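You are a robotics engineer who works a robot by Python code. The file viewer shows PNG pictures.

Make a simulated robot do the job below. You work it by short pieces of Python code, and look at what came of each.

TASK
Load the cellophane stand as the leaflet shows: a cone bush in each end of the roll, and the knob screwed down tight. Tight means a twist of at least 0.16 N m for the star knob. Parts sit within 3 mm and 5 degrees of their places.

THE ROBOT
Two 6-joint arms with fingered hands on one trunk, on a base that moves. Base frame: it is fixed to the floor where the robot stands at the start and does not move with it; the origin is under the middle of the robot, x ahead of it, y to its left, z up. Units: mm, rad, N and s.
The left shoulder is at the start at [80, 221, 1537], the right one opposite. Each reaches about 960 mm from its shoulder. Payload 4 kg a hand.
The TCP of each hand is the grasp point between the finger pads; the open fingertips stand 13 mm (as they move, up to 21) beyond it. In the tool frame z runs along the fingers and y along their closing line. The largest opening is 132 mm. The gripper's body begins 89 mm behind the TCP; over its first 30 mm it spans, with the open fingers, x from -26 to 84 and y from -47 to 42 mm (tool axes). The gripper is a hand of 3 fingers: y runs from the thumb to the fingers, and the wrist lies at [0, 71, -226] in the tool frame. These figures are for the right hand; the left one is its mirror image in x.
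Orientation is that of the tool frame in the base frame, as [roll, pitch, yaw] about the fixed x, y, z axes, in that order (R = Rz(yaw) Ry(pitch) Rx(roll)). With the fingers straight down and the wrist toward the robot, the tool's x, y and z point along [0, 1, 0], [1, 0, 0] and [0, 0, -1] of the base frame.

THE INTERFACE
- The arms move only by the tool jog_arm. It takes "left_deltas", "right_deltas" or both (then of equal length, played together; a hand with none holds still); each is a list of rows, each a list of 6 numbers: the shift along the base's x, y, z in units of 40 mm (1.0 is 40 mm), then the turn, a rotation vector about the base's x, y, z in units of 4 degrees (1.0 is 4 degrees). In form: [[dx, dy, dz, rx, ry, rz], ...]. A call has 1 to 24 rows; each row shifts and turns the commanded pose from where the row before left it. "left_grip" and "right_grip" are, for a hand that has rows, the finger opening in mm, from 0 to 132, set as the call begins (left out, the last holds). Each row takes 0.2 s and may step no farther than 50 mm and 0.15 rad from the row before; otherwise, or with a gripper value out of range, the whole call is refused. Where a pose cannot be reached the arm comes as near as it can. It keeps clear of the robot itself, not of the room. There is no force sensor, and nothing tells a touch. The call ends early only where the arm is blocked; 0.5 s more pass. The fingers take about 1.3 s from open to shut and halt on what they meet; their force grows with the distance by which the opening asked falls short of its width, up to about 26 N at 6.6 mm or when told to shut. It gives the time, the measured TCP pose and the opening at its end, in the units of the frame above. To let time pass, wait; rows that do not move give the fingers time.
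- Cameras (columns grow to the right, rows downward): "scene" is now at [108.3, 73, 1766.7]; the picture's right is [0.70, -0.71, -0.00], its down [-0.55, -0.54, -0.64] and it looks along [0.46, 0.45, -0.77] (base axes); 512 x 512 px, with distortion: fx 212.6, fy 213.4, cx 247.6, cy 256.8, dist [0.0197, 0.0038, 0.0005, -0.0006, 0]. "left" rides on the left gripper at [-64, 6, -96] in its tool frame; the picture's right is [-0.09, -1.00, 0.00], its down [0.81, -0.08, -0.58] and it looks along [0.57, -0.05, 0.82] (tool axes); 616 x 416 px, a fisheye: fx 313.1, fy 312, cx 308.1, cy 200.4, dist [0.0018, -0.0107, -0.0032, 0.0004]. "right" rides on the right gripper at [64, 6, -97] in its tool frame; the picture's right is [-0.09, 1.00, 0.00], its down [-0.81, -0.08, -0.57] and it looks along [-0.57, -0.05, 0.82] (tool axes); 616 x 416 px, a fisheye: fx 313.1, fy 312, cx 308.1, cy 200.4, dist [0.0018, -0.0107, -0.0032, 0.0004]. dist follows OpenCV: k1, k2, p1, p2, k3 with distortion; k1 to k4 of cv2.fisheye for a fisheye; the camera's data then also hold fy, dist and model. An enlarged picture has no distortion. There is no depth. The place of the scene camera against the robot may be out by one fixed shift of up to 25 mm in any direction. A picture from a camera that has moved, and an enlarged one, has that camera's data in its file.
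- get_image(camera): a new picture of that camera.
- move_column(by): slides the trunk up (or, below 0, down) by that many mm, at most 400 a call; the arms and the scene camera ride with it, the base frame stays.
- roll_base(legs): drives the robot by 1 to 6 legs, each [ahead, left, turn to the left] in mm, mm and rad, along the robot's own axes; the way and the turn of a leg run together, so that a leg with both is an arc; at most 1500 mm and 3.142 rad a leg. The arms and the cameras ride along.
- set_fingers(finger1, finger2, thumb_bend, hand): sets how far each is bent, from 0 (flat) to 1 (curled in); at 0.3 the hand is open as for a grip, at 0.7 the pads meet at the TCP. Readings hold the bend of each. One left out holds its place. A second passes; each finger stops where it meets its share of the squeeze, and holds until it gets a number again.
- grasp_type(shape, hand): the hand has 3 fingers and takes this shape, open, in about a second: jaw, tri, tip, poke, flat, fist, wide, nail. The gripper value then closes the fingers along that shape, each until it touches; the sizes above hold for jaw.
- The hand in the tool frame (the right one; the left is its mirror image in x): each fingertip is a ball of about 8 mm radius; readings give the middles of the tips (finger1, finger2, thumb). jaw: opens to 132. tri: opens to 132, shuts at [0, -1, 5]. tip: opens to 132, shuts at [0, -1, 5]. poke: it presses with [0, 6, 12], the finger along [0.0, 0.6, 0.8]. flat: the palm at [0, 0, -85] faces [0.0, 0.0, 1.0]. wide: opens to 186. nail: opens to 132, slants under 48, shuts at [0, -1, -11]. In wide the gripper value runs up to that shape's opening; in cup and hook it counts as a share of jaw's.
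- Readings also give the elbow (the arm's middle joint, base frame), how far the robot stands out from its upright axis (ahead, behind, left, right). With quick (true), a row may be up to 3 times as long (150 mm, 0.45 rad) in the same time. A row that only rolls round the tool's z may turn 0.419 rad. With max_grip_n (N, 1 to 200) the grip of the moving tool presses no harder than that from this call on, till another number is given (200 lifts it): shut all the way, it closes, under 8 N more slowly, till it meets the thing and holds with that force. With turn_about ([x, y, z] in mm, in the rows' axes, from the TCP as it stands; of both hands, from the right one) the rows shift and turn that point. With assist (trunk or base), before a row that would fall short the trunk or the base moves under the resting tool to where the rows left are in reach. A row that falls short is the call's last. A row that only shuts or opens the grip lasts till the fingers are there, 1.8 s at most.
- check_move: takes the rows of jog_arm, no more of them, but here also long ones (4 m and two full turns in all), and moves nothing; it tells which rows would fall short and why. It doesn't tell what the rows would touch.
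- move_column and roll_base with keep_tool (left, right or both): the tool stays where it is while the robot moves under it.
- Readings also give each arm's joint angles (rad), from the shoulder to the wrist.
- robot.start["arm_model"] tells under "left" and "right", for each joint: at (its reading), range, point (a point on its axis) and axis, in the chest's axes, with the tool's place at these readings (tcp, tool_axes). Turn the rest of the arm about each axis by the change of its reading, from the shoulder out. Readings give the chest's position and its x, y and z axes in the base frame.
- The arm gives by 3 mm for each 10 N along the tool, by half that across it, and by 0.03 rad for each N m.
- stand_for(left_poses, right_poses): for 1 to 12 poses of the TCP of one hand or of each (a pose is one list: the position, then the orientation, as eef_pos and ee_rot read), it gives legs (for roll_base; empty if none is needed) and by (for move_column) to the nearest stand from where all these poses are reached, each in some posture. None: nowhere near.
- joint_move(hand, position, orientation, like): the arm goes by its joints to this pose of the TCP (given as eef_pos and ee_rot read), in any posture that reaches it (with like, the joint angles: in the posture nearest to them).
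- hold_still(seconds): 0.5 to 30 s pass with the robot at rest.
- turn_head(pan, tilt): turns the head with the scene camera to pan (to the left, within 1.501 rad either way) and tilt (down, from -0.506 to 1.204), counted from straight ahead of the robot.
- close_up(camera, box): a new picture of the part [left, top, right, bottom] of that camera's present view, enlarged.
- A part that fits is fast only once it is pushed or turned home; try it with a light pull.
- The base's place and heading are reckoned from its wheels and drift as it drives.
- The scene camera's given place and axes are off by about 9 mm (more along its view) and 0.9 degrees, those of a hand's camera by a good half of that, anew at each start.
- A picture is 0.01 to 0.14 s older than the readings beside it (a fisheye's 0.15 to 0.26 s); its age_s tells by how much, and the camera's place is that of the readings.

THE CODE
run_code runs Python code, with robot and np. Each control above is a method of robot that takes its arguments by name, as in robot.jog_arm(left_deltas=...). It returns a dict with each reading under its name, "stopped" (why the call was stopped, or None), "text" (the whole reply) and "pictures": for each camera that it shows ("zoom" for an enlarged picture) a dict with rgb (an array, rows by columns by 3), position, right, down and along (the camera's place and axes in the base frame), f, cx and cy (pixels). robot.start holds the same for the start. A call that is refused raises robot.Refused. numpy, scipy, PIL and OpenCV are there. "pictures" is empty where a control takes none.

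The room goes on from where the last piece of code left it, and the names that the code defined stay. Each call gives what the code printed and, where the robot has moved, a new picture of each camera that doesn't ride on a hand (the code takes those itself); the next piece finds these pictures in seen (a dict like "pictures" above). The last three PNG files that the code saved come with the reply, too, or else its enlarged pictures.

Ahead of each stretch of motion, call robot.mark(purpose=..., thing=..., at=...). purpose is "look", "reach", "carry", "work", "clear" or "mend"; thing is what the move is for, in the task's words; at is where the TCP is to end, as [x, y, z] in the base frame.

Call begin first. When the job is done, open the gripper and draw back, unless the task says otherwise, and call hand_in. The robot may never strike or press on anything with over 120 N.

Request:
begin()

```text
The code runs in /workdir/runs/start0.
time_s: 0.0
left_eef_pos: [728.3, 222.0, 1006.2]
left_ee_rot: [2.641, 0.002, 1.568]
left_gripper_width: 131.7
left_shape: jaw
left_bend: [0.3, 0.3, 0.3]
left_fingertips: [[-12.2, 73.7, 4.3], [12.2, 74.2, 4.7], [-0.1, -74.6, 4.2]]
left_joint angles: [0.0, 0.641, 0.0, 0.986, 0.0, -1.824, 0.0]
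left_elbow: [336.1, 219.5, 1258.7]
right_eef_pos: [564.3, 82.9, 986.1]
right_ee_rot: [-3.141, 0.0, 1.572]
right_gripper_width: 132.2
right_shape: jaw
right_bend: [0.3, 0.3, 0.3]
right_fingertips: [[13.4, 73.3, 4.8], [-12.1, 73.4, 5.0], [0.1, -75.2, 4.3]]
right_joint angles: [-0.504, 0.806, 0.0, 0.609, 0.351, -2.021, 0.559]
right_elbow: [338.3, -79.5, 1305.2]
trunk travel left (down, up): [-789.0, 51.0]
robot x, y, heading: [2.5, 1.3, -0.0]
stands out: [807.0, 290.0, 294.0, 317.0]
chest position: [5.8, 2.3, 1536.4]
chest axes: [[1.0, 0.0, -0.0036], [0.0, 1.0, -0.0009], [0.0036, 0.0009, 1.0]]
head pan, tilt: [0.782, 0.871]
at 0 s; pictures: scene
```

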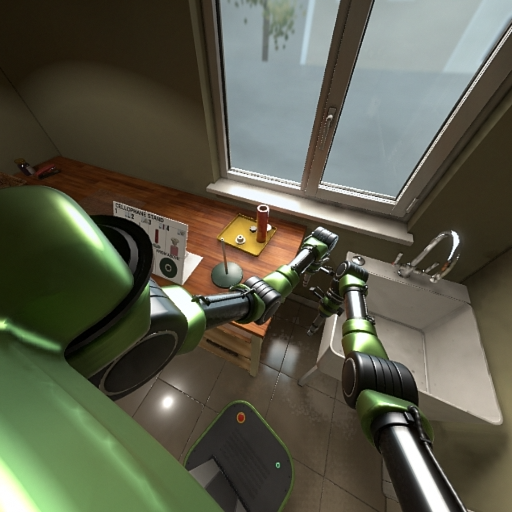

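```python
from PIL import Image
import json
print(robot.start.keys())
print(robot.start['arm_model'])
p=robot.start['pictures']['scene']
print({k:v for k,v in p.items() if k!='rgb'})
def save(p,name):
    Image.fromarray(np.asarray(p['rgb']).astype(np.uint8)).save(name)
z1=robot.close_up(camera='scene',box=[105,195,205,295])
save(z1['pictures']['zoom'],'a.png')
z2=robot.close_up(camera='scene',box=[195,195,295,295])
save(z2['pictures']['zoom'],'b.png')
print({k:v for k,v in z2['pictures']['zoom'].items() if k!='rgb'})
print(z2['text'])
```

```text
dict_keys(['stopped', 'text', 'time_s', 'left_eef_pos', 'left_ee_rot', 'left_gripper_width', 'left_shape', 'left_bend', 'left_fingertips', 'left_joint angles', 'left_elbow', 'right_eef_pos', 'right_ee_rot', 'right_gripper_width', 'right_shape', 'right_bend', 'right_fingertips', 'right_joint angles', 'right_elbow', 'trunk travel left (down, up)', 'robot x, y, heading', 'stands out', 'chest position', 'chest axes', 'head pan, tilt', 'pictures', 'arm_model'])
{'left': {'at': [0.0, 0.64106, 0.0, 0.98681, -0.00017, -1.82352, -0.00017], 'range': [[-1.8675, 1.8675], [-1.15192, 2.16421], [0.0, 0.0], [0.03491, 2.56563], [-2.86234, 2.86234], [-2.00713, 2.00713], [-3.00197, 3.00197]], 'point': [[74.2, 219.4, 104.2], [74.5, 219.5, 0.6], [142.1, 219.5, -89.3], [330.2, 219.7, -276.4], [441.7, 219.7, -307.6], [673.9, 219.7, -293.6], [660.5, 219.8, -362.3]], 'axis': [[-0.0036, -0.0009, 1.0], [0.0, -1.0, -0.0009], [0.0, 0.0, 0.0], [0.0, -1.0, -0.0009], [-0.9982, 0.0001, -0.0604], [0.0, -1.0, -0.001], [0.1911, -0.001, 0.9816]], 'slides': [False, False, False, False, False, False, False], 'tcp': [721.3, 219.9, -525.2], 'tool_axes': [[0.0002, 1.0, 0.001], [0.8748, -0.0006, 0.4846], [0.4846, 0.0007, -0.8748]]}, 'right': {'at': [-0.50353, 0.80617,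 0.0, 0.60877, 0.35064, -2.02161, 0.55798], 'range': [[-1.8675, 1.8675], [-1.15192, 2.16421], [0.0, 0.0], [0.03491, 2.56563], [-2.86234, 2.86234], [-2.00713, 2.00713], [-3.00197, 3.00197]], 'point': [[74.2, -222.3, 103.8], [74.5, -222.2, 0.2], [145.9, -183.0, -77.4], [335.4, -78.7, -230.9], [425.1, -29.3, -285.0], [626.5, 81.6, -320.3], [581.8, 81.6, -374.2]], 'axis': [[0.0036, 0.0009, -1.0], [0.4826, -0.8759, 0.0009], [0.0, 0.0, 0.0], [0.4826, -0.8759, 0.0009], [0.8658, 0.4769, -0.1517], [0.4077, -0.848, -0.3386], [-0.6383, 0.0005, -0.7698]], 'slides': [False, False, False, False, False, False, False], 'tcp': [557.1, 81.7, -546.3], 'tool_axes': [[-0.0001, 1.0, 0.0007], [1.0, 0.0001, 0.0059], [0.0059, 0.0007, -1.0]]}}
{'position': array([ 108.3,   73. , 1766.7]), 'right': array([ 0.7041, -0.7101, -0.0019]), 'down': array([-0.5451, -0.5388, -0.6423]), 'along': array([ 0.4551,  0.4533, -0.7665]), 'f': 212.6, 'cx': 247.6, 'cy': 256.8, 'fy': 213.4, 'dist': array([ 0.0197,  0.0038,  0.0005, -0.0006,  0.    ]), 'model': 'radial', 'age_s': 0.038}
{'position': array([ 108.3,   73. , 1766.7]), 'right': array([ 0.7041, -0.7101, -0.0019]), 'down': array([-0.5451, -0.5388, -0.6423]), 'along': array([ 0.4551,  0.4533, -0.7665]), 'f': 1089.8, 'cx': 269.3, 'cy': 316.1, 'age_s': 0.038}
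5.13 times; it has an f, cx and cy of its own
at 0 s; pictures: a.png, b.png
```

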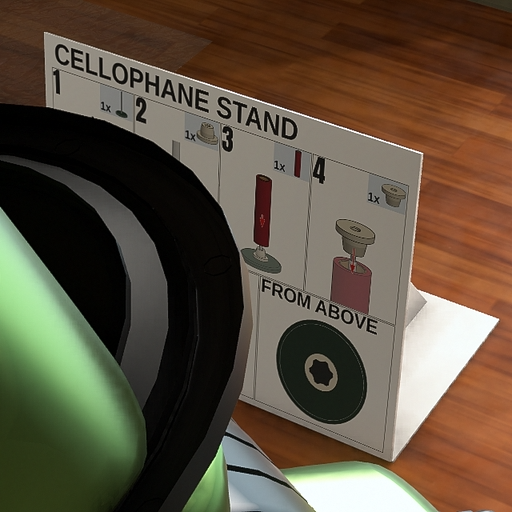

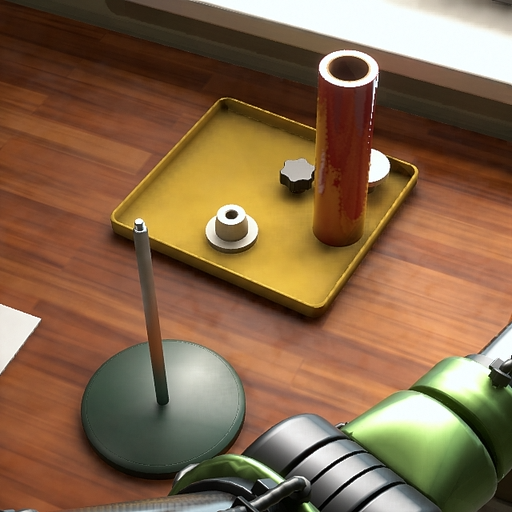

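```python
import cv2
from scipy.spatial.transform import Rotation as Rot
np.set_printoptions(precision=2,suppress=True,linewidth=160)
def ray(p,u,v):
    f=p['f']; fy=p.get('fy',f)
    K=np.array([[f,0,p['cx']],[0,fy,p['cy']],[0,0,1.]])
    pt=np.array([[[u,v]]],float)
    m=p.get('model')
    if m is None: x,y=(u-p['cx'])/f,(v-p['cy'])/fy
    elif m=='radial': x,y=cv2.undistortPoints(pt,K,np.array(p['dist'],float))[0,0]
    else: x,y=cv2.fisheye.undistortPoints(pt,K,np.array(p['dist'],float))[0,0]
    d=x*np.array(p['right'])+y*np.array(p['down'])+np.array(p['along'])
    return np.array(p['position'],float),d/np.linalg.norm(d)
def onz(p,u,v,z):
    o,d=ray(p,u,v); return o+d*(z-o[2])/d[2]
def proj(p,X):
    X=np.atleast_2d(np.array(X,float))-np.array(p['position'])
    c=np.stack([X@np.array(p['right']),X@np.array(p['down']),X@np.array(p['along'])],1)
    f=p['f']; fy=p.get('fy',f)
    K=np.array([[f,0,p['cx']],[0,fy,p['cy']],[0,0,1.]])
    m=p.get('model')
    if m is None: return np.stack([f*c[:,0]/c[:,2]+p['cx'],fy*c[:,1]/c[:,2]+p['cy']],1)
    if m=='radial': return cv2.projectPoints(c.reshape(-1,1,3),np.zeros(3),np.zeros(3),K,np.array(p['dist'],float))[0].reshape(-1,2)
    return cv2.fisheye.projectPoints(c.reshape(-1,1,3),np.zeros(3),np.zeros(3),K,np.array(p['dist'],float))[0].reshape(-1,2)
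def tri(rays):
    A=np.zeros((3,3));b=np.zeros(3)
    for o,d in rays:
        M=np.eye(3)-np.outer(d,d);A+=M;b+=M@o
    X=np.linalg.solve(A,b)
    return X,[float(np.linalg.norm(np.cross(X-o,d))) for o,d in rays]
def up(p,name,s=2,box=None):
    im=Image.fromarray(np.asarray(p['rgb']).astype(np.uint8))
    if box: im=im.crop(box)
    im.resize((int(im.width*s),int(im.height*s)),Image.LANCZOS).save(name)
S0=robot.get_image(camera='scene')['pictures']['scene']
Z0a=z1['pictures']['zoom'];Z0b=z2['pictures']['zoom']
up(S0,'a.png',2)
L0=robot.get_image(camera='left')['pictures']['left'];R0=robot.get_image(camera='right')['pictures']['right']
up(L0,'b.png',1.5);up(R0,'c.png',1.5)
for z in (700,750,800,850,900):
    print(z,[onz(S0,*uv,z) for uv in [(265,337),(306,229),(227,275),(58,156)]])
print('floor',[onz(S0,*uv,0) for uv in [(253,376),(300,383)]])
```

```text
700 [array([434.96, 277.94, 700.  ]), array([1230.85,  585.86,  700.  ]), array([550.61, 691.59, 700.  ]), array([ 321.96, 3082.83,  700.  ])]
750 [array([419.65, 268.34, 750.  ]), array([1178.24,  561.82,  750.  ]), array([529.88, 662.59, 750.  ]), array([ 311.95, 2941.75,  750.  ])]
800 [array([404.34, 258.73, 800.  ]), array([1125.62,  537.78,  800.  ]), array([509.15, 633.6 , 800.  ]), array([ 301.93, 2800.67,  800.  ])]
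850 [array([389.03, 249.12, 850.  ]), array([1073.  ,  513.74,  850.  ]), array([488.42, 604.6 , 850.  ]), array([ 291.92, 2659.59,  850.  ])]
900 [array([373.72, 239.52, 900.  ]), array([1020.38,  489.7 ,  900.  ]), array([467.68, 575.61, 900.  ]), array([ 281.9 , 2518.51,  900.  ])]
floor [array([376.9 , 287.73,   0.  ]), array([584.01,  17.24,   0.  ])]
at 0 s; pictures: a.png, b.png, c.png
```

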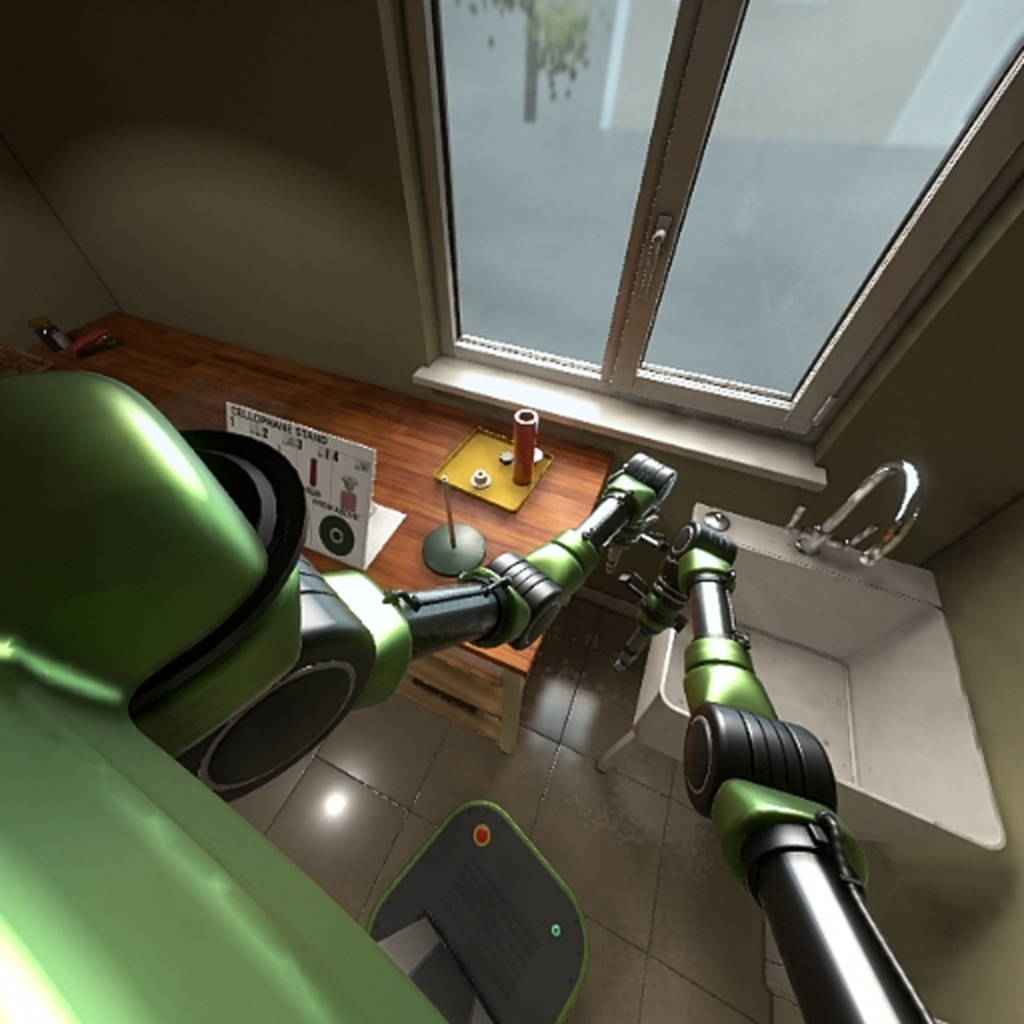

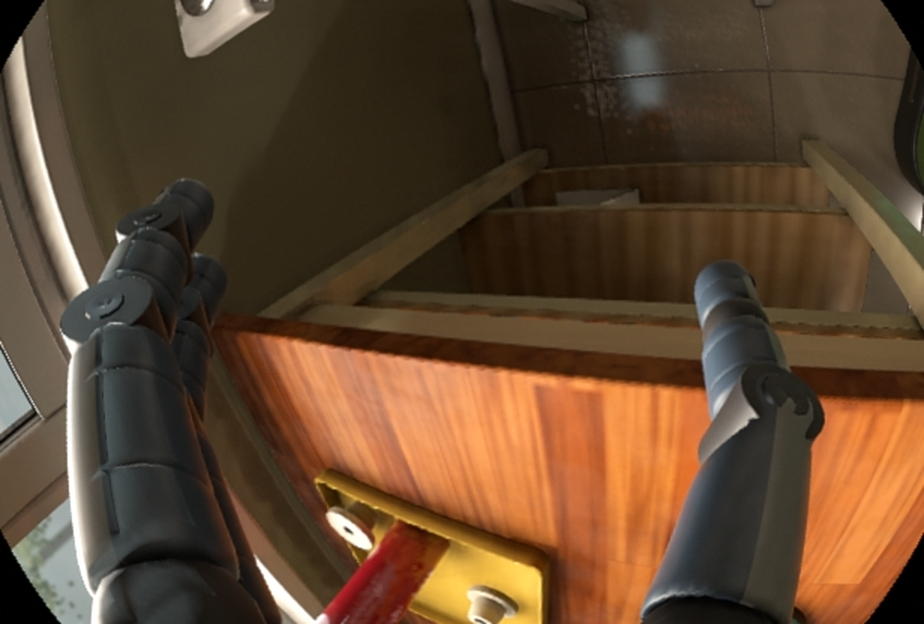

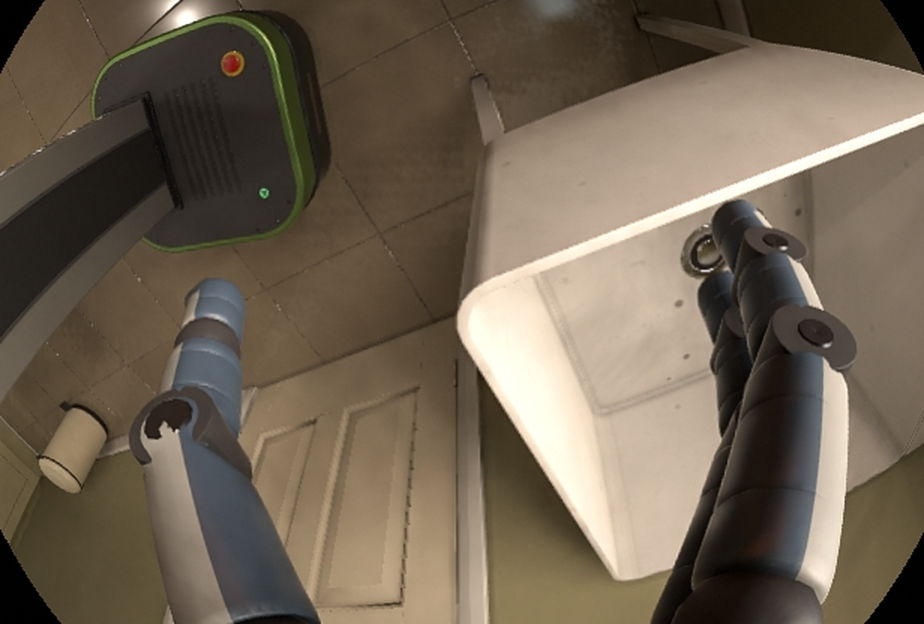

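```python
print('bush1 flange',tri([ray(L0,492/1.5,603/1.5),ray(Z0b,231,234)]))
print('tray corner far right',tri([ray(L0,321/1.5,474/1.5),ray(Z0b,418,170)]))
print('tray corner near right',tri([ray(L0,545/1.5,551/1.5),ray(Z0b,318,308)]))
print('table far corner',tri([ray(L0,215/1.5,327/1.5),ray(S0,613/2,457/2)]))
for z in (850,880,900):
    print(z)
    for n,uv in dict(corner=(532,675),front=(465,647),farcorner=(613,457),back=(415,387),backL=(120,312),leafR=(362,570),leafL=(305,548),leafback=(405,514)).items():
        print('  ',n,onz(S0,uv[0]/2,uv[1]/2,z))
    for n,uv in dict(stand=(163,404),b1=(231,236),knob=(297,185),roll=(338,230)).items():
        print('  ',n,onz(Z0b,*uv,z))
z=robot.close_up(camera='left',box=[190,300,390,416]);save(z['pictures']['zoom'],'a.png')
```

```text
bush1 flange (array([691.32, 711.34, 888.6 ]), [5.6375713085614265, 5.637571308561695])
tray corner far right (array([929.19, 631.45, 883.  ]), [7.768932966968041, 7.768932966968417])
tray corner near right (array([675.7 , 566.22, 877.79]), [4.6555000520567615, 4.655500052057053])
table far corner (array([1080.09,  499.51,  868.78]), [17.57765763816725, 17.577657638167075])
850
   corner [390.46 244.7  850.  ]
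   front [331.48 391.28 850.  ]
   farcorner [1079.04  514.17  850.  ]
   back [ 878.53 1260.71  850.  ]
   backL [ 304.33 2648.05  850.  ]
   leafR [284.42 724.12 850.  ]
   leafL [218.32 887.68 850.  ]
   leafback [473.49 794.29 850.  ]
   stand [492.02 609.84 850.  ]
   b1 [707.88 733.04 850.  ]
   knob [824.56 738.06 850.  ]
   roll [803.05 650.65 850.  ]
880
   corner [381.23 239.08 880.  ]
   front [324.17 380.86 880.  ]
   farcorner [1047.28  499.73  880.  ]
   back [ 853.33 1221.84  880.  ]
   backL [ 297.92 2563.78  880.  ]
   leafR [278.65 702.81 880.  ]
   leafL [214.72 861.02 880.  ]
   leafback [461.54 770.69 880.  ]
   stand [479.46 592.27 880.  ]
   b1 [688.26 711.44 880.  ]
   knob [801.12 716.29 880.  ]
   roll [780.32 631.75 880.  ]
900
   corner [375.07 235.34 900.  ]
   front [319.3  373.92 900.  ]
   farcorner [1026.1  490.1  900. ]
   back [ 836.52 1195.92  900.  ]
   backL [ 293.64 2507.6   900.  ]
   leafR [274.81 688.61 900.  ]
   leafL [212.32 843.24 900.  ]
   leafback [453.57 754.95 900.  ]
   stand [471.09 580.55 900.  ]
   b1 [675.18 697.04 900.  ]
   knob [785.5  701.78 900.  ]
   roll [765.16 619.15 900.  ]
at 0 s; pictures: a.png
```

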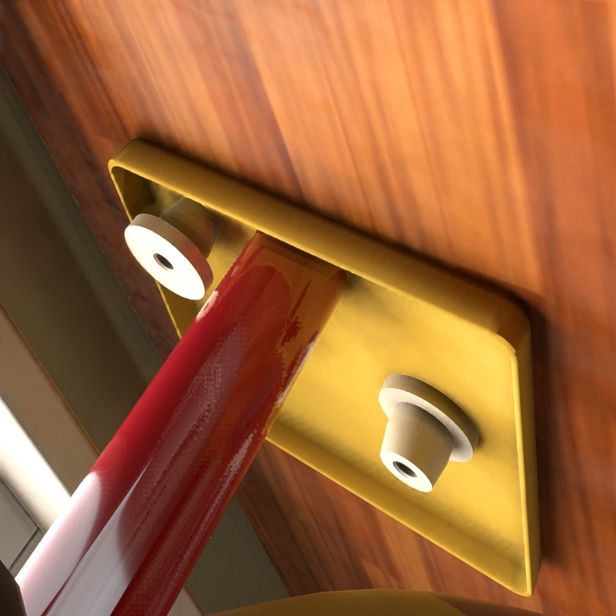

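```python
print('red button',tri([ray(R0,232/1.5,63/1.5),ray(S0,482/2,835/2)]))
print('green button',tri([ray(R0,264/1.5,193/1.5),ray(S0,556/2,930/2)]))
zb=tri([ray(R0,232/1.5,63/1.5),ray(S0,482/2,835/2)])[0][2]-15
for uv in [(480,800),(455,808),(500,808),(540,855),(580,912),(589,945),(575,995),(400,880),(370,920)]:
    print(uv,onz(S0,uv[0]/2,uv[1]/2,zb))
for uv in [(330,160),(322,100),(305,40),(280,15),(315,195)]:
    print('R',uv,onz(R0,uv[0]/1.5,uv[1]/1.5,40))
print('leg foot',tri([ray(L0,812/1.5,142/1.5),ray(S0,508/2,752/2)]))
print('sink leg',tri([ray(R0,478/1.5,75/1.5),ray(S0,600/2,768/2)]))
print('sink corner',tri([ray(R0,460/1.5,318/1.5),ray(S0,634/2,728/2)]))
z=robot.close_up(camera='scene',box=[180,290,330,440]);save(z['pictures']['zoom'],'a.png')
z=robot.close_up(camera='scene',box=[110,198,195,283]);save(z['pictures']['zoom'],'b.png')
z=robot.close_up(camera='scene',box=[205,200,290,285]);save(z['pictures']['zoom'],'c.png');Z0c=z['pictures']['zoom']

AM=robot.start['arm_model']
def fk_chest(hand,q):
    m=AM[hand];R=np.eye(3);t=np.zeros(3);pts=[]
    for i in range(7):
        a=np.array(m['axis'][i],float);p=np.array(m['point'][i],float)
        pts.append(R@p+t)
        if np.linalg.norm(a)<.5: continue
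        Ri=Rot.from_rotvec(a/np.linalg.norm(a)*(q[i]-m['at'][i])).as_matrix()
        t=R@(p-Ri@p)+t;R=R@Ri
    T=np.array(m['tool_axes'],float).T
    U,_,Vt=np.linalg.svd(T);T=U@Vt
    return R@np.array(m['tcp'])+t,R@T,pts
for h in('left','right'):
    print(fk_chest(h,AM[h]['at'])[:2]); print(fk_chest(h,[0]*7))
```

```text
red button (array([144.86, 149.7 , 258.65]), [13.596191156192003, 13.596191156192026])
green button (array([ 150.62, -113.66,  274.64]), [14.246503274961858, 14.246503274961826])
(480, 800) [195.6  226.77 243.65]
(455, 808) [130.64 265.23 243.65]
(500, 808) [223.66 171.05 243.65]
(540, 855) [226.65  18.78 243.65]
(580, 912) [ 214.93 -127.54  243.65]
(589, 945) [ 184.11 -178.48  243.65]
(575, 995) [  95.53 -202.45  243.65]
(400, 880) [-76.68 253.64 243.65]
(370, 920) [-175.52  247.43  243.65]
R (330, 160) [ 227.38 -149.85   40.  ]
R (322, 100) [237.15  -2.76  40.  ]
R (305, 40) [222.96 143.51  40.  ]
R (280, 15) [174.97 215.01  40.  ]
R (315, 195) [ 169.69 -233.47   40.  ]
leg foot (array([391.85, 271.5 , -55.07]), [17.484990355085312, 17.484990355085408])
sink leg (array([587.62,   6.42, -21.84]), [7.012394689696843, 7.01239468969678])
sink corner (array([508.65,   5.97, 841.21]), [54.23848412365818, 54.238484123658154])
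(array([ 721.3,  219.9, -525.2]), array([[ 0.  ,  0.87,  0.48],
       [ 1.  , -0.  ,  0.  ],
       [ 0.  ,  0.48, -0.87]]))
(array([ 168.52,  220.27, -934.45]), array([[-0.  ,  0.76,  0.65],
       [ 1.  , -0.  ,  0.  ],
       [ 0.  ,  0.65, -0.76]]), [array([ 74.2, 219.4, 104.2]), array([ 74.5, 219.5,   0.6]), array([  74.91,  219.52, -111.88]), array([ 113.78,  219.79, -374.33]), array([  76.27,  219.86, -483.86]), array([  77.  ,  220.08, -716.48]), array([  77.21,  220.17, -786.48])])
(array([ 557.1,   81.7, -546.3]), array([[-0.  ,  1.  ,  0.01],
       [ 1.  ,  0.  ,  0.  ],
       [ 0.  ,  0.01, -1.  ]]))
(array([ 168.78, -221.34, -934.76]), array([[-0.  ,  0.76,  0.65],
       [ 1.  , -0.  ,  0.  ],
       [ 0.  ,  0.65, -0.76]]), [array([  74.2, -222.3,  103.8]), array([  74.51, -222.17,    0.2 ]), array([  74.9 , -222.11, -112.3 ]), array([ 113.88, -221.82, -374.66]), array([  76.33, -221.69, -484.22]), array([  77.16, -221.5 , -716.83]), array([  77.39, -221.46, -786.85])])
at 0 s; pictures: a.png, b.png, c.png
```

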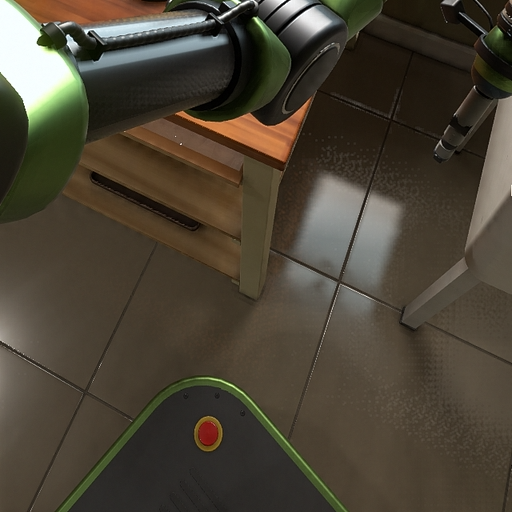

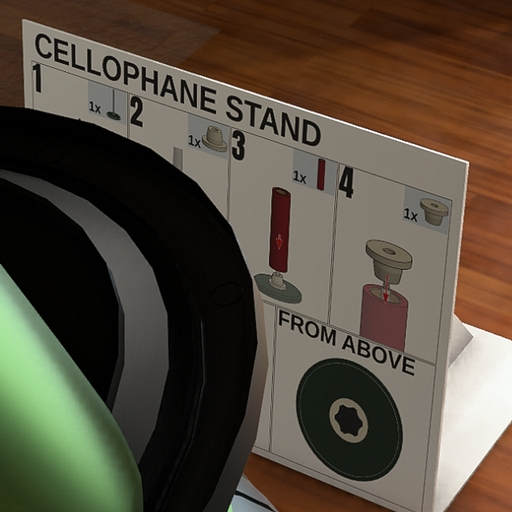

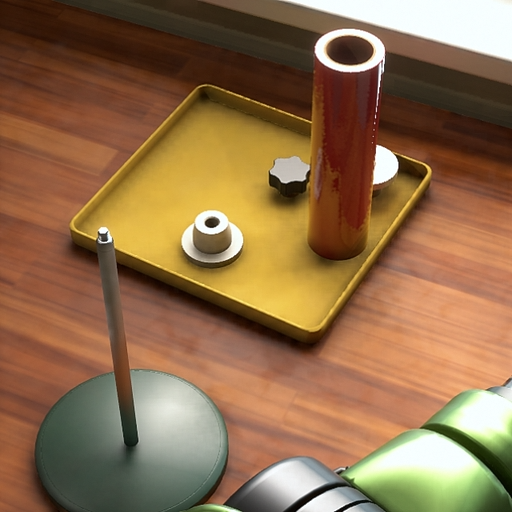

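```python
def Rx(a): return Rot.from_rotvec([a,0,0]).as_matrix()
def Ry(a): return Rot.from_rotvec([0,a,0]).as_matrix()
def Rz(a): return Rot.from_rotvec([0,0,a]).as_matrix()
D=np.radians
def wrap(a): return (a+np.pi)%(2*np.pi)-np.pi
Zc={}
for h in('left','right'):
    t,R,pts=fk_chest(h,[0]*7)
    sg={}
    for i in(0,4,6):
        q=[0]*7;q[i]=.1;_,R2,_=fk_chest(h,q);sg[i]=np.sign(Rot.from_matrix(R2@R.T).as_rotvec()[2])
    Zc[h]=dict(R0=R,w=R.T@(pts[5]-t),sh=pts[1],a=(pts[3]-pts[1])[[0,2]],b=(pts[5]-pts[3])[[0,2]],sg=sg,rng=np.array(AM[h]['range']))
    print(h,Zc[h]['w'],sg)
def ik(h,P,R,chest,head):
    z=Zc[h];Rc=Rz(head);P=Rc.T@(np.array(P)-chest);R=Rc.T@R
    W=P+R@z['w']-z['sh'];yaw=np.arctan2(W[1],W[0]);r=np.hypot(W[0],W[1])
    la,lb=np.linalg.norm(z['a']),np.linalg.norm(z['b']);d=np.hypot(r,W[2])
    c=(d*d-la*la-lb*lb)/(2*la*lb)
    if abs(c)>1: return []
    aa=np.arctan2(z['a'][0],-z['a'][1]);ab=np.arctan2(z['b'][0],-z['b'][1])
    e=np.arccos(c);q4=e+aa-ab
    q2=np.arctan2(r,-W[2])-np.arctan2(lb*np.sin(e),la+lb*np.cos(e))-aa
    M=(Rz(yaw)@Ry(-q2-q4)).T@R@z['R0'].T
    out=[]
    for s in(1,-1):
        b=s*np.arccos(np.clip(M[2,2],-1,1))
        a=np.arctan2(s*M[1,2],s*M[0,2]);g=np.arctan2(s*M[2,1],-s*M[2,0])
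        q=np.array([yaw*z['sg'][0],q2,0,q4,a*z['sg'][4],-b,g*z['sg'][6]])
        mg=min(min(q[i]-z['rng'][i,0],z['rng'][i,1]-q[i]) for i in(0,1,3,4,5,6))
        mg=min(mg,e)
        out.append((mg,q))
    return out
def Rof(rpy): return Rot.from_euler('xyz',rpy).as_matrix()
s=robot.start
for h in('left','right'):
    print(ik(h,s[h+'_eef_pos'],Rof(s[h+'_ee_rot']),np.array(s['chest position']),0), s[h+'_joint angles'])
def Rtool(h,az,tilt):
    # fingers lean toward azimuth az by tilt from straight down; camera on the upper side (tilt>0); closing line level
    f=np.array([np.cos(az),np.sin(az),0]);zz=np.sin(tilt)*f+np.cos(tilt)*np.array([0,0,-1.])
    cam=np.cos(tilt)*f+np.sin(tilt)*np.array([0,0,1.])
    x=cam if h=='right' else -cam
    return np.stack([x,np.cross(zz,x),zz],1)
# screwing range: shoulder-to-spindle distance and trunk height
for h in('right',):
  for cz in(1587,1536):
    for dist in(400,450,500,550,600,620):
        row=''
        for az in range(-180,180,10):
            so=ik(h,[75+dist,-222,1135],Rtool(h,D(az),0),np.array([0,0,cz]),0)
            row+=(' ' if not so else {0:'.',1:'A',2:'B',3:'#'}[(so[0][0]>0)+2*(so[1][0]>0)])
        print(h,cz,dist,row)
```

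```text
left [   0.01   70.76 -225.56] {0: np.float64(1.0), 4: np.float64(1.0), 6: np.float64(1.0)}
right [   0.04   70.75 -225.58] {0: np.float64(-1.0), 4: np.float64(-1.0), 6: np.float64(-1.0)}
[(np.float64(0.19997550515513685), array([ 0.  ,  0.65,  0.  ,  0.95,  0.  , -1.81, -0.  ])), (np.float64(-0.2771768769153766), array([ 0.  ,  0.65,  0.  ,  0.95, -3.14,  1.81,  3.14]))] [0.0, 0.641, 0.0, 0.986, 0.0, -1.824, 0.0]
[(np.float64(0.011048941909033827), array([-0.5 ,  0.83,  0.  ,  0.55,  0.35, -2.  ,  0.54])), (np.float64(0.011048941909033827), array([-0.5 ,  0.83,  0.  ,  0.55, -2.8 ,  2.  , -2.6 ]))] [-0.504, 0.806, 0.0, 0.609, 0.351, -2.021, 0.559]
right 1587 400 .######AA.AA######..................
right 1587 450 .######AA.AA######..................
right 1587 500 #######AA.AA#######.................
right 1587 550 #######AA.AA########...............#
right 1587 600 #######AA.AA#########.............##
right 1587 620 #######AA.AA##########...     ...###
right 1536 400 ..#####AA.AA#####...................
right 1536 450 ..#####AA.AA#####...................
right 1536 500 .######AA.AA######..................
right 1536 550 #######AA.AA#######.................
right 1536 600 #######AA.AA########...............#
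right 1536 620 #######AA.AA########...............#
at 0 s; pictures: none, as the robot has not moved
```

```python
ZT=863.
C0=onz(S0,532/2,675/2,ZT);Cf=onz(S0,613/2,457/2,ZT)
psi=np.arctan2(*(Cf-C0)[1::-1]);print(C0,Cf,psi)
def w2t(P): return Rz(-psi)@(np.array(P,float)-C0*[1,1,0])
def t2w(P): return Rz(psi)@np.array(P,float)+C0*[1,1,0]
st=onz(Z0c,130,441,ZT+15);b1=onz(Z0c,212,241,ZT+10);kn=onz(Z0c,289,171,ZT+28);ro=onz(Z0c,338,238,ZT+3);b2=onz(Z0c,370,164,ZT+36)
def height(p,u,v,xy):
    o,d=ray(p,u,v);t=np.dot(np.array(xy[:2])-o[:2],d[:2])/np.dot(d[:2],d[:2]);return o+t*d
print('spindle top',height(Z0c,103,232,st),'roll top',height(Z0c,349,49,ro))
for n,P in dict(st=st,b1=b1,kn=kn,ro=ro,b2=b2).items(): print(n,P,w2t(P))
print('leaflet',w2t(onz(S0,181,285,ZT)),w2t(onz(S0,202.5,257,ZT)))
def best(h,P,tilt,azs,chest,head):
    sh=chest+Rz(head)@Zc[h]['sh'];a0=np.arctan2(P[1]-sh[1],P[0]-sh[0]);o=[]
    for a in azs:
        so=ik(h,P,Rtool(h,a0+D(a),D(tilt)),chest,head)
        o.append(round(float(so[0][0]),2) if so else -9)
    return o
for (cu,cv,dl) in [(-335,30,55),(-335,80,45),(-325,-20,60),(-335,130,45)]:
    c=t2w([cu,cv,0]);hd=psi+D(dl)
    print('stand',cu,cv,dl,c,hd,'shoulder',w2t(c+Rz(hd)@Zc['right']['sh']))
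    for cz in(1536,1450,1380,1320):
        ch=c+[0,0,cz]
        print('  cz',cz,'b1',best('right',[*b1[:2],ZT+28],-35,(-190,-170,-150),ch,hd),'top',best('right',[*st[:2],1160],-35,(-190,-170,-150),ch,hd),'bot',best('right',[*st[:2],ZT+40],-35,(-190,-170,-150),ch,hd))
        print('       roll',best('right',[*ro[:2],ZT+140],-80,(-190,-170,-150),ch,hd),'top',best('right',[*st[:2],1280],-80,(-190,-170,-150),ch,hd),'bot',best('right',[*st[:2],ZT+160],-80,(-190,-170,-150),ch,hd))
        print('       b2',best('right',[*b2[:2],ZT+34],0,(-130,-110),ch,hd),'kn',best('right',[*kn[:2],ZT+24],0,(-130,-110),ch,hd),'top',best('right',[*st[:2],1160],0,(-150,-130,-110),ch,hd))
```

```text
[386.46 242.27 863.  ] [1065.28  507.91  863.  ] 0.3730089929422104
spindle top [ 482.77  597.14 1128.69] roll top [ 793.05  643.29 1093.24]
st [482.34 597.44 878.  ] [218.72 295.81 878.  ]
b1 [699.36 722.33 873.  ] [466.33 333.02 873.  ]
kn [809.83 724.9  891.  ] [570.13 295.16 891.  ]
ro [793.91 642.26 866.  ] [525.19 224.   866.  ]
b2 [867.66 668.49 899.  ] [603.44 221.55 899.  ]
leaflet [ 74.88 478.21 863.  ] [273.66 474.71 863.  ]
stand -335 30 55 [ 63.56 148.13   0.  ] 1.3329400815390917 shoulder [-110.27  -36.39    0.2 ]
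  cz 1536 b1 [-9, 0.26, 0.39] top [0.16, 0.33, 0.3] bot [0.63, 0.98, 0.95]
       roll [0.51, 0.74, 0.08] top [0.24, 0.14, 0.15] bot [0.75, 0.81, -0.03]
       b2 [-9, -9] kn [-9, -9] top [0.12, 0.26, 0.16]
  cz 1450 b1 [0.61, 0.81, 0.86] top [0.01, 0.19, 0.18] bot [0.47, 0.71, 0.68]
       roll [0.91, 1.11, 1.09] top [0.1, -0.02, -0.0] bot [0.67, 0.58, 0.59]
       b2 [-9, -9] kn [-9, -9] top [-0.05, 0.05, 0.09]
  cz 1380 b1 [0.59, 0.85, 1.07] top [-0.1, 0.02, 0.11] bot [0.34, 0.53, 0.5]
       roll [0.87, 1.03, 1.04] top [0.03, -0.1, -0.08] bot [0.47, 0.38, 0.39]
       b2 [-9, -9] kn [-9, -9] top [-0.17, -0.1, -0.05]
  cz 1320 b1 [0.48, 0.72, 0.92] top [-0.16, -0.11, -0.07] bot [0.23, 0.4, 0.37]
       roll [0.83, 0.88, 0.9] top [0.01, -0.12, -0.1] bot [0.33, 0.23, 0.24]
       b2 [-9, 0.08] kn [-9, -9] top [-0.26, -0.21, -0.19]
stand -335 80 45 [ 45.34 194.69   0.  ] 1.1584071563396587 shoulder [-125.22  -24.41    0.2 ]
  cz 1536 b1 [-9, 0.11, 0.31] top [0.16, 0.33, 0.3] bot [0.63, 0.98, 0.96]
       roll [0.44, 0.68, 0.06] top [0.25, 0.14, 0.16] bot [0.75, 0.82, -0.05]
       b2 [-9, -9] kn [-9, -9] top [0.12, 0.26, 0.16]
  cz 1450 b1 [0.56, 0.77, 0.83] top [0.01, 0.19, 0.19] bot [0.47, 0.71, 0.69]
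       roll [0.91, 1.08, 1.05] top [0.11, -0.01, 0.0] bot [0.67, 0.58, 0.59]
       b2 [-9, -9] kn [-9, -9] top [-0.05, 0.06, 0.09]
  cz 1380 b1 [0.6, 0.86, 1.06] top [-0.1, 0.02, 0.11] bot [0.34, 0.54, 0.51]
       roll [0.88, 1.06, 1.08] top [0.04, -0.09, -0.07] bot [0.48, 0.38, 0.4]
       b2 [-9, -9] kn [-9, -9] top [-0.17, -0.09, -0.05]
  cz 1320 b1 [0.49, 0.73, 0.93] top [-0.16, -0.1, -0.07] bot [0.23, 0.41, 0.38]
       roll [0.84, 0.92, 0.93] top [0.02, -0.11, -0.09] bot [0.33, 0.23, 0.25]
       b2 [-9, -9] kn [-9, -9] top [-0.25, -0.2, -0.18]
stand -325 -20 60 [ 91.1  105.21   0.  ] 1.420206544138808 shoulder [-95.34 -66.55   0.2 ]
  cz 1536 b1 [-9, 0.17, 0.33] top [0.16, 0.36, 0.33] bot [0.64, 0.99, 0.98]
       roll [0.53, 0.74, 0.08] top [0.27, 0.16, 0.18] bot [0.76, 0.84, -0.14]
       b2 [-9, -9] kn [-9, -9] top [0.13, 0.27, 0.16]
  cz 1450 b1 [0.57, 0.78, 0.84] top [0.02, 0.2, 0.22] bot [0.48, 0.74, 0.71]
       roll [0.91, 1.12, 1.1] top [0.13, 0.01, 0.03] bot [0.69, 0.6, 0.61]
       b2 [-9, -9] kn [-9, -9] top [-0.04, 0.07, 0.1]
  cz 1380 b1 [0.59, 0.85, 1.06] top [-0.09, 0.04, 0.12] bot [0.35, 0.56, 0.53]
       roll [0.87, 1.02, 1.04] top [0.07, -0.06, -0.04] bot [0.5, 0.4, 0.41]
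       b2 [-9, -9] kn [-9, -9] top [-0.15, -0.08, -0.03]
  cz 1320 b1 [0.48, 0.73, 0.93] top [-0.15, -0.09, -0.05] bot [0.24, 0.43, 0.4]
       roll [0.83, 0.88, 0.89] top [0.05, -0.08, -0.07] bot [0.36, 0.25, 0.27]
       b2 [-9, 0.2] kn [-9, -9] top [-0.24, -0.18, -0.16]
stand -335 130 45 [ 27.12 241.25   0.  ] 1.1584071563396587 shoulder [-125.22   25.59    0.2 ]
  cz 1536 b1 [-9, 0.47, 0.55] top [0.13, 0.24, 0.21] bot [0.61, 0.9, 0.88]
       roll [0.56, 0.77, 0.09] top [0.17, 0.07, 0.08] bot [0.7, 0.74, 0.18]
       b2 [-9, -9] kn [-9, -9] top [0.09, 0.23, 0.15]
  cz 1450 b1 [0.7, 0.91, 0.96] top [-0.02, 0.13, 0.09] bot [0.45, 0.64, 0.61]
       roll [0.9, 1.14, 1.12] top [0.03, -0.1, -0.08] bot [0.61, 0.52, 0.54]
       b2 [-9, -9] kn [-9, -9] top [-0.09, 0.01, 0.08]
  cz 1380 b1 [0.56, 0.82, 1.05] top [-0.13, -0.02, 0.04] bot [0.32, 0.45, 0.43]
       roll [0.87, 1.0, 1.02] top [-0.05, -0.18, -0.16] bot [0.41, 0.32, 0.33]
       b2 [-9, -9] kn [-9, -9] top [-0.21, -0.15, -0.11]
  cz 1320 b1 [0.45, 0.7, 0.9] top [-0.19, -0.15, -0.13] bot [0.21, 0.32, 0.29]
       roll [0.83, 0.86, 0.88] top [-0.07, -0.21, -0.19] bot [0.26, 0.17, 0.18]
       b2 [-9, 0.23] kn [-9, 0.34] top [-0.3, -0.26, -0.25]
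at 0 s; pictures: none, as the robot has not moved
```

```python
from scipy.spatial.transform import Slerp
ST=dict(robot.start)
def upd(r):
    for k,v in r.items():
        if k not in('pictures',): ST[k]=v
    return r
def pose(h): return np.array(ST[h+'_eef_pos'],float),Rof(ST[h+'_ee_rot'])
def chest(): return np.array(ST['chest position'],float),float(ST['robot x, y, heading'][2])
def path(keys,vmax=42,wmax=0.125,ramp=2.0,n=None,blend=0):
    # keys: list of (P,R); returns poses after each row, eased at both ends, corners rounded
    Ps=np.array([k[0] for k in keys],float);Rs=Rot.from_matrix([k[1] for k in keys])
    c=[max(np.linalg.norm(Ps[i+1]-Ps[i])/vmax,(Rs[i+1]*Rs[i].inv()).magnitude()/wmax,1e-6) for i in range(len(keys)-1)]
    s=np.concatenate([[0],np.cumsum(c)]);T=s[-1]
    if n is None: n=int(np.ceil(T+ramp))
    w=np.array([min(1,(i+.75)/(ramp+.25),(n-i-.25)/(ramp+.25)) for i in range(n)]) if ramp>0 else np.ones(n)
    t=np.clip(np.cumsum(w)/w.sum()*T,0,T);sl=Slerp(s,Rs)
    f=lambda x:np.array([np.interp(x,s,Ps[:,j]) for j in range(3)])
    out=[]
    for x in t:
        b=min(blend,x,T-x)
        P=np.mean([f(x+d) for d in np.linspace(-b,b,7)],0) if b>0 else f(x)
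        out.append((P,sl(x).as_matrix()))
    return out
def rows(start,ps):
    P,R=start;o=[]
    for P2,R2 in ps:
        o.append([*((P2-P)/40),*(Rot.from_matrix(R2@R.T).as_rotvec()/D(4))]);P,R=P2,R2
    return [[float(x) for x in r] for r in o]
def audit(h,ps,ch=None,hd=None,show=False):
    if ch is None: ch,hd=chest()
    q0=None;mg=9;js=0
    for P,R in ps:
        so=ik(h,P,R,ch,hd)
        if not so: print('  out of reach',P);mg=-9;continue
        m,q=so[0];mg=min(mg,m)
        if q0 is not None: js=max(js,np.abs(q-q0).max())
        q0=q
        if show: print('  ',P,q,round(m,2))
    print(h,'rows',len(ps),'margin %.2f max joint step %.2f'%(mg,js),'end q',q0)
def arm_pts(h,P,R,ch,hd):
    q=ik(h,P,R,ch,hd)[0][1];_,_,pts=fk_chest(h,q);return [ch+Rz(hd)@p for p in pts]
Rr1=Rtool('right',D(15),D(55));Pr1=np.array([615,10,1060.])
pr=path([pose('right'),(Pr1,Rr1)],n=15)
Pl1=np.array([440,255,1000.]);Rl1=Ry(D(-20))@pose('left')[1]
pl=path([pose('left'),(Pl1,Rl1)],n=15)
audit('right',pr,show=True);audit('left',pl)
rr=rows(pose('right'),pr);rl=rows(pose('left'),pl)
print(robot.check_move(left_deltas=rl,right_deltas=rr)['text'])
cB=t2w([-325,96,0]);hB=psi+D(55);print(cB,hB)
for fr in(.3,.5,.6,.65):
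    c=cB*fr*np.array([.3,1,1]);hd=hB*fr;ch=c+[0,0,1536]
    so=ik('right',Pr1,Rr1,ch,hd)
    Pe=cB+Rz(hB-hd)@(Pr1-c)
    print(fr,c,hd,so[0],'ends at',w2t(Pe),'f',np.degrees(D(15)+hB-hd-psi))
ch=cB+[0,0,1536]
for n,P,th in [('b1',[*b1[:2],ZT+30],55),('top',[*st[:2],1170],55),('bot',[*st[:2],ZT+42],55),('roll',[*ro[:2],ZT+115],75),('rtop',[*st[:2],1260],75),('rbot',[*st[:2],ZT+135],75)]:
    print(n)
    for f in(10,30,45,60):
        R=Rtool('right',psi+D(f),D(th));so=ik('right',P,R,ch,hB)
        if so:
            a=arm_pts('right',P,R,ch,hB);print('   ',f,round(so[0][0],2),so[0][1],'elbow',w2t(a[3]),'wrist',w2t(a[5]))
```

```text
[565.58  81.06 987.96] [-0.49  0.78  0.    0.65  0.37 -2.02  0.57] -0.01
   [568.56  76.77 992.31] [-0.47  0.7   0.    0.82  0.43 -2.03  0.63] -0.02
   [572.39  71.26 997.9 ] [-0.44  0.62  0.    0.98  0.49 -2.01  0.7 ] -0.0
   [ 576.23   65.75 1003.49] [-0.41  0.54  0.    1.12  0.55 -1.97  0.76] 0.03
   [ 580.06   60.23 1009.08] [-0.38  0.48  0.    1.23  0.6  -1.92  0.81] 0.09
   [ 583.9    54.72 1014.67] [-0.36  0.42  0.    1.33  0.64 -1.85  0.85] 0.15
   [ 587.73   49.21 1020.26] [-0.34  0.36  0.    1.41  0.68 -1.78  0.89] 0.23
   [ 591.57   43.69 1025.84] [-0.32  0.31  0.    1.49  0.71 -1.69  0.92] 0.32
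   [ 595.4    38.18 1031.43] [-0.3   0.25  0.    1.55  0.74 -1.6   0.95] 0.41
   [ 599.24   32.67 1037.02] [-0.29  0.2   0.    1.61  0.76 -1.49  0.97] 0.51
   [ 603.07   27.15 1042.61] [-0.28  0.15  0.    1.65  0.79 -1.38  0.99] 0.63
   [ 606.91   21.64 1048.2 ] [-0.28  0.11  0.    1.69  0.81 -1.26  1.01] 0.75
   [ 610.74   16.13 1053.79] [-0.28  0.06  0.    1.71  0.83 -1.13  1.02] 0.85
   [ 613.72   11.84 1058.14] [-0.29  0.04  0.    1.73  0.84 -1.03  1.03] 0.84
   [ 615.   10. 1060.] [-0.29  0.02  0.    1.73  0.85 -0.98  1.03] 0.83
right rows 15 margin -0.02 max joint step 0.17 end q [-0.29  0.02  0.    1.73  0.85 -0.98  1.03]
left rows 15 margin 0.12 max joint step 0.14 end q [ 0.14 -0.38  0.    2.14  0.02 -1.61 -0.14]
right hand would fall short: row 2 (row 2: joint 5 at its end (1 is at the shoulder); short by 5.0 mm and 0.052 rad; another posture of the arm reaches the last pose; with assist the robot looks for a place from which the rows are in reach)
left fingertips at the last pose, as now bent (base frame): [[491.0, 242.0, 1052.0], [491.0, 266.0, 1052.0], [392.0, 254.0, 941.0]]
right fingertips at the last pose, as now bent (base frame): [[642.0, -59.0, 1068.0], [629.0, -63.0, 1049.0], [596.0, 83.0, 1059.0]]
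[ 48.82 213.23   0.  ] 1.3329400815390917
0.3 [ 4.39 63.97  0.  ] 0.3998820244617275 (np.float64(0.5776115050304513), array([ 0.38, -0.23,  0.  ,  1.99,  0.99, -1.2 ,  0.85])) ends at [ 220.99  374.65 1060.  ] f 47.088447695195875
0.5 [  7.32 106.62   0.  ] 0.6664700407695459 (np.float64(0.5107426236516597), array([ 0.99, -0.31,  0.  ,  2.05,  1.09, -1.48,  0.66])) ends at [ 284.64  179.3  1060.  ] f 31.814079491993112
0.6 [  8.79 127.94   0.  ] 0.799764048923455 (np.float64(0.3542904683797452), array([ 1.31, -0.3 ,  0.  ,  2.05,  1.12, -1.65,  0.58])) ends at [ 292.26   76.25 1060.  ] f 24.17689539039174
0.65 [  9.52 138.6    0.  ] 0.8664110530004097 (np.float64(0.271518983416678), array([ 1.47, -0.28,  0.  ,  2.03,  1.14, -1.74,  0.54])) ends at [ 289.84   24.5  1060.  ] f 20.358303339591046
b1
    10 0.68 [ 0.49  0.29  0.    0.89  1.34 -0.46  0.45] elbow [  26.84   95.22 1187.48] wrist [ 295.65  232.31 1022.02]
    30 0.55 [ 0.63  0.37  0.    0.76  1.32 -0.89  0.21] elbow [  62.44   85.82 1200.89] wrist [ 340.59  180.68 1021.82]
    45 0.19 [ 0.71  0.58  0.    0.4   1.29 -1.14 -0.05] elbow [ 129.49   88.63 1243.28] wrist [ 384.57  153.8  1021.66]
top
    10 0.14 [ 0.13 -0.37  0.    2.42  0.16 -0.95  1.84] elbow [-166.28  -42.34 1172.15] wrist [  48.78  194.27 1299.38]
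    30 0.15 [ 0.44 -0.36  0.    2.42  0.76 -1.22  1.25] elbow [-183.    -17.28 1171.48] wrist [  93.65  142.62 1299.24]
    45 0.21 [ 0.62 -0.27  0.    2.35  1.02 -1.53  1.02] elbow [-160.71    9.08 1164.73] wrist [ 137.61  115.76 1299.1 ]
    60 0.19 [ 0.72 -0.15  0.    2.25  1.19 -1.82  0.89] elbow [-118.6    26.34 1159.74] wrist [ 187.1   101.15 1298.96]
bot
    10 0.8 [ 0.13 -0.36  0.    1.63  0.69 -0.2   1.25] elbow [-163.66  -39.45 1171.12] wrist [  48.47  194.49 1034.37]
    30 0.8 [ 0.44 -0.35  0.    1.62  1.22 -0.76  0.46] elbow [-180.08  -15.59 1170.61] wrist [  93.15  143.07 1034.23]
    45 0.85 [ 0.62 -0.28  0.    1.57  1.19 -1.16  0.3 ] elbow [-162.37    8.48 1165.03] wrist [ 137.04  116.37 1034.09]
    60 0.52 [ 0.72 -0.17  0.    1.47  1.12 -1.49  0.17] elbow [-124.32   24.93 1160.08] wrist [ 186.5   101.85 1033.96]
roll
    10 0.83 [ 0.76  0.22  0.    1.04  1.65 -0.68 -0.09] elbow [  15.05   54.5  1178.22] wrist [ 321.79  118.   1035.71]
    30 0.61 [ 0.91  0.36  0.    0.82  1.52 -1.15 -0.17] elbow [  68.59   39.48 1199.37] wrist [ 370.73   55.58 1035.41]
rtop
    10 0.05 [ 0.02 -0.42  0.    2.52 -0.06 -0.73  1.8 ] elbow [-169.98  -64.58 1177.96] wrist [  16.25  188.44 1318.42]
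    30 0.04 [ 0.43 -0.44  0.    2.53  0.87 -1.    1.  ] elbow [-207.9   -31.76 1180.23] wrist [  65.01  126.03 1318.27]
    45 0.1 [ 0.68 -0.34  0.    2.46  1.21 -1.39  0.79] elbow [-184.06    6.58 1169.44] wrist [ 114.22   92.35 1318.1 ]
    60 0.22 [ 0.81 -0.19  0.    2.34  1.43 -1.71  0.74] elbow [-131.96   25.97 1160.63] wrist [ 170.57   72.5  1317.92]
rbot
    10 0.32 [ 0.02 -0.44  0.    1.75 -2.54 -0.07 -1.99] elbow [-174.07  -70.15 1180.29] wrist [  15.98  188.63 1056.44]
    30 0.7 [ 0.43 -0.45  0.    1.76  1.58 -0.7  -0.01] elbow [-212.46  -34.41 1182.11] wrist [  64.5   126.48 1056.26]
    45 0.78 [ 0.68 -0.37  0.    1.71  1.45 -1.19 -0.01] elbow [-197.22    2.76 1172.95] wrist [ 113.63   93.01 1056.09]
    60 0.44 [ 0.81 -0.24  0.    1.61  1.37 -1.57 -0.04] elbow [-153.13   22.68 1163.07] wrist [ 169.96   73.27 1055.92]
at 0 s; pictures: scene
```

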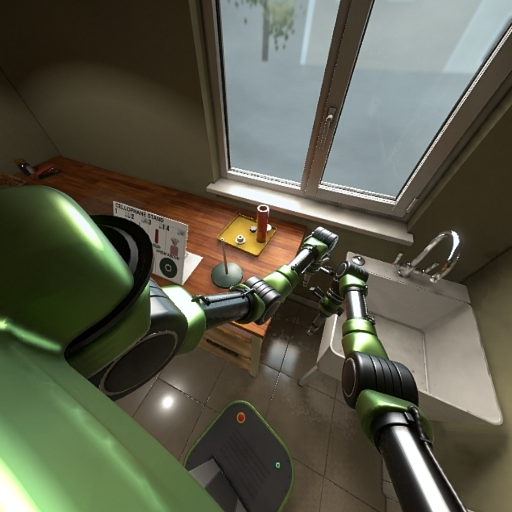

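```python
P0,R0_=pose('right')
pr=path([(P0,R0_),(np.array([585,62,1000.]),Ry(D(-20))@Rz(D(-10))@R0_),(Pr1,Rr1)],n=16)
pl=path([pose('left'),(Pl1,Rl1)],n=16)
audit('right',pr);audit('left',pl)
rr=rows(pose('right'),pr);rl=rows(pose('left'),pl)
ck=robot.check_move(left_deltas=rl,right_deltas=rr);print(ck['text'])
if 'fall short' not in ck['text']:
    robot.mark(purpose='reach',thing='first cone bush (arms drawn in for the drive to the table)',at=Pr1.tolist())
    r=upd(robot.jog_arm(left_deltas=rl,right_deltas=rr,right_grip=66));print(r['text']);print(r['pictures'].keys())
```

```text
right rows 16 margin -0.01 max joint step 0.19 end q [-0.29  0.02  0.    1.73  0.85 -0.98  1.03]
left rows 16 margin 0.12 max joint step 0.13 end q [ 0.14 -0.38  0.    2.14  0.02 -1.61 -0.14]
right hand would fall short: row 2 (row 2: joint 5 at its end (1 is at the shoulder); short by 5.0 mm and 0.052 rad; another posture of the arm reaches the last pose; with assist the robot looks for a place from which the rows are in reach)
left fingertips at the last pose, as now bent (base frame): [[491.0, 242.0, 1054.0], [491.0, 266.0, 1054.0], [392.0, 254.0, 942.0]]
right fingertips at the last pose, as now bent (base frame): [[642.0, -59.0, 1068.0], [629.0, -63.0, 1049.0], [596.0, 83.0, 1059.0]]
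at 0 s; pictures: scene
```

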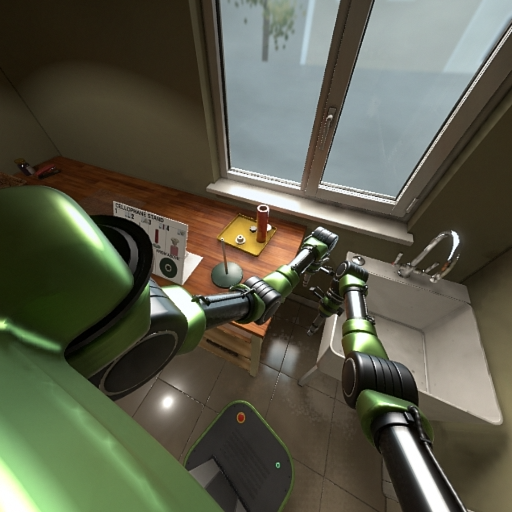

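```python
def fk_w(h,q,ch=None,hd=None):
    if ch is None: ch,hd=chest()
    t,R,_=fk_chest(h,q);return ch+Rz(hd)@t,Rz(hd)@R
def jkeys(h,A,B,m=10,lead=None):
    ch,hd=chest();qa=ik(h,*A,ch,hd)[0][1];qb=ik(h,*B,ch,hd)[0][1];ks=[A]
    for s in np.linspace(0,1,m+1)[1:-1]:
        ss=np.full(7,s)
        if lead:
            for j,e in lead.items(): ss[j]=1-(1-s)**e
        ks.append(fk_w(h,qa+(qb-qa)*ss))
    return ks+[B]
pr=path(jkeys('right',pose('right'),(Pr1,Rr1),lead={5:1.3}),n=16)
audit('right',pr,show=True)
rr=rows(pose('right'),pr)
ck=robot.check_move(left_deltas=rl,right_deltas=rr);print(ck['text'])
if 'fall short' not in ck['text']:
    robot.mark(purpose='reach',thing='first cone bush (arms drawn in for the drive to the table)',at=Pr1.tolist())
    r=upd(robot.jog_arm(left_deltas=rl,right_deltas=rr,right_grip=66));print(r['text']);print(r['pictures'].keys())
```

```text
[568.58  84.25 982.6 ] [-0.49  0.81  0.    0.58  0.36 -1.97  0.55] 0.03
   [578.58  87.39 974.44] [-0.48  0.77  0.    0.64  0.38 -1.91  0.58] 0.1
   [590.92  90.54 966.21] [-0.47  0.72  0.    0.71  0.41 -1.83  0.61] 0.18
   [602.75  92.79 960.26] [-0.46  0.67  0.    0.78  0.44 -1.75  0.64] 0.26
   [613.26  92.98 958.18] [-0.45  0.62  0.    0.86  0.48 -1.67  0.67] 0.33
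   [622.95  92.13 957.86] [-0.43  0.57  0.    0.93  0.51 -1.6   0.7 ] 0.41
   [631.39  89.68 960.12] [-0.42  0.52  0.    1.01  0.54 -1.52  0.73] 0.49
   [637.86  85.19 965.32] [-0.41  0.46  0.    1.09  0.58 -1.45  0.76] 0.56
   [642.97  79.46 972.25] [-0.39  0.41  0.    1.17  0.61 -1.37  0.8 ] 0.63
   [646.19  72.1  981.36] [-0.38  0.35  0.    1.25  0.65 -1.3   0.83] 0.71
   [646.56  62.74 993.06] [-0.36  0.29  0.    1.34  0.68 -1.23  0.86] 0.77
   [ 644.72   52.13 1006.42] [-0.35  0.23  0.    1.42  0.72 -1.16  0.9 ] 0.84
   [ 640.21   40.22 1021.56] [-0.33  0.17  0.    1.51  0.76 -1.1   0.94] 0.91
   [ 631.98   26.93 1038.78] [-0.32  0.11  0.    1.61  0.8  -1.04  0.98] 0.96
   [ 620.21   15.11 1053.6 ] [-0.3   0.05  0.    1.7   0.83 -1.    1.02] 0.87
   [ 615.   10. 1060.] [-0.29  0.02  0.    1.73  0.85 -0.98  1.03] 0.83
right rows 16 margin 0.03 max joint step 0.10 end q [-0.29  0.02  0.    1.73  0.85 -0.98  1.03]
every row is in reach
left fingertips at the last pose, as now bent (base frame): [[491.0, 242.0, 1054.0], [491.0, 266.0, 1054.0], [392.0, 254.0, 942.0]]
right fingertips at the last pose, as now bent (base frame): [[643.0, -60.0, 1068.0], [629.0, -63.0, 1048.0], [597.0, 82.0, 1059.0]]
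time_s: 4.8
left_eef_pos: [438.7, 253.9, 1000.6]
left_ee_rot: [2.292, 0.0, 1.568]
left_gripper_width: 131.7
left_shape: jaw
left_bend: [0.3, 0.3, 0.3]
left_fingertips: [[-12.2, 73.7, 4.3], [12.2, 74.2, 4.7], [-0.1, -74.6, 4.2]]
left_joint angles: [0.14, -0.389, 0.0, 2.152, 0.021, -1.611, -0.14]
left_elbow: [-25.3, 206.2, 1175.7]
right_eef_pos: [613.0, 10.2, 1059.1]
right_ee_rot: [-3.141, -0.961, 0.257]
right_gripper_width: 65.6
right_shape: jaw
right_bend: [0.5, 0.5, 0.49]
right_fingertips: [[12.7, 41.3, 4.7], [-12.2, 41.3, 4.6], [-0.3, -41.4, 3.8]]
right_joint angles: [-0.298, 0.017, 0.0, 1.745, 0.838, -0.979, 1.047]
right_elbow: [120.9, -206.1, 1161.5]
left joints allow a turn about the tool's z of: [2.618, -1.222]
right joints allow a turn about the tool's z of: [1.222, -4.887]
trunk travel left (down, up): [-789.0, 51.0]
robot x, y, heading: [2.5, 1.3, -0.0]
stands out: [647.0, 290.0, 302.0, 310.0]
chest position: [1.5, 0.8, 1536.8]
chest axes: [[1.0, 0.0, -0.0012], [0.0, 1.0, -0.0003], [0.0012, 0.0003, 1.0]]
head pan, tilt: [0.782, 0.871]
dict_keys([])
at 5 s; pictures: scene
```

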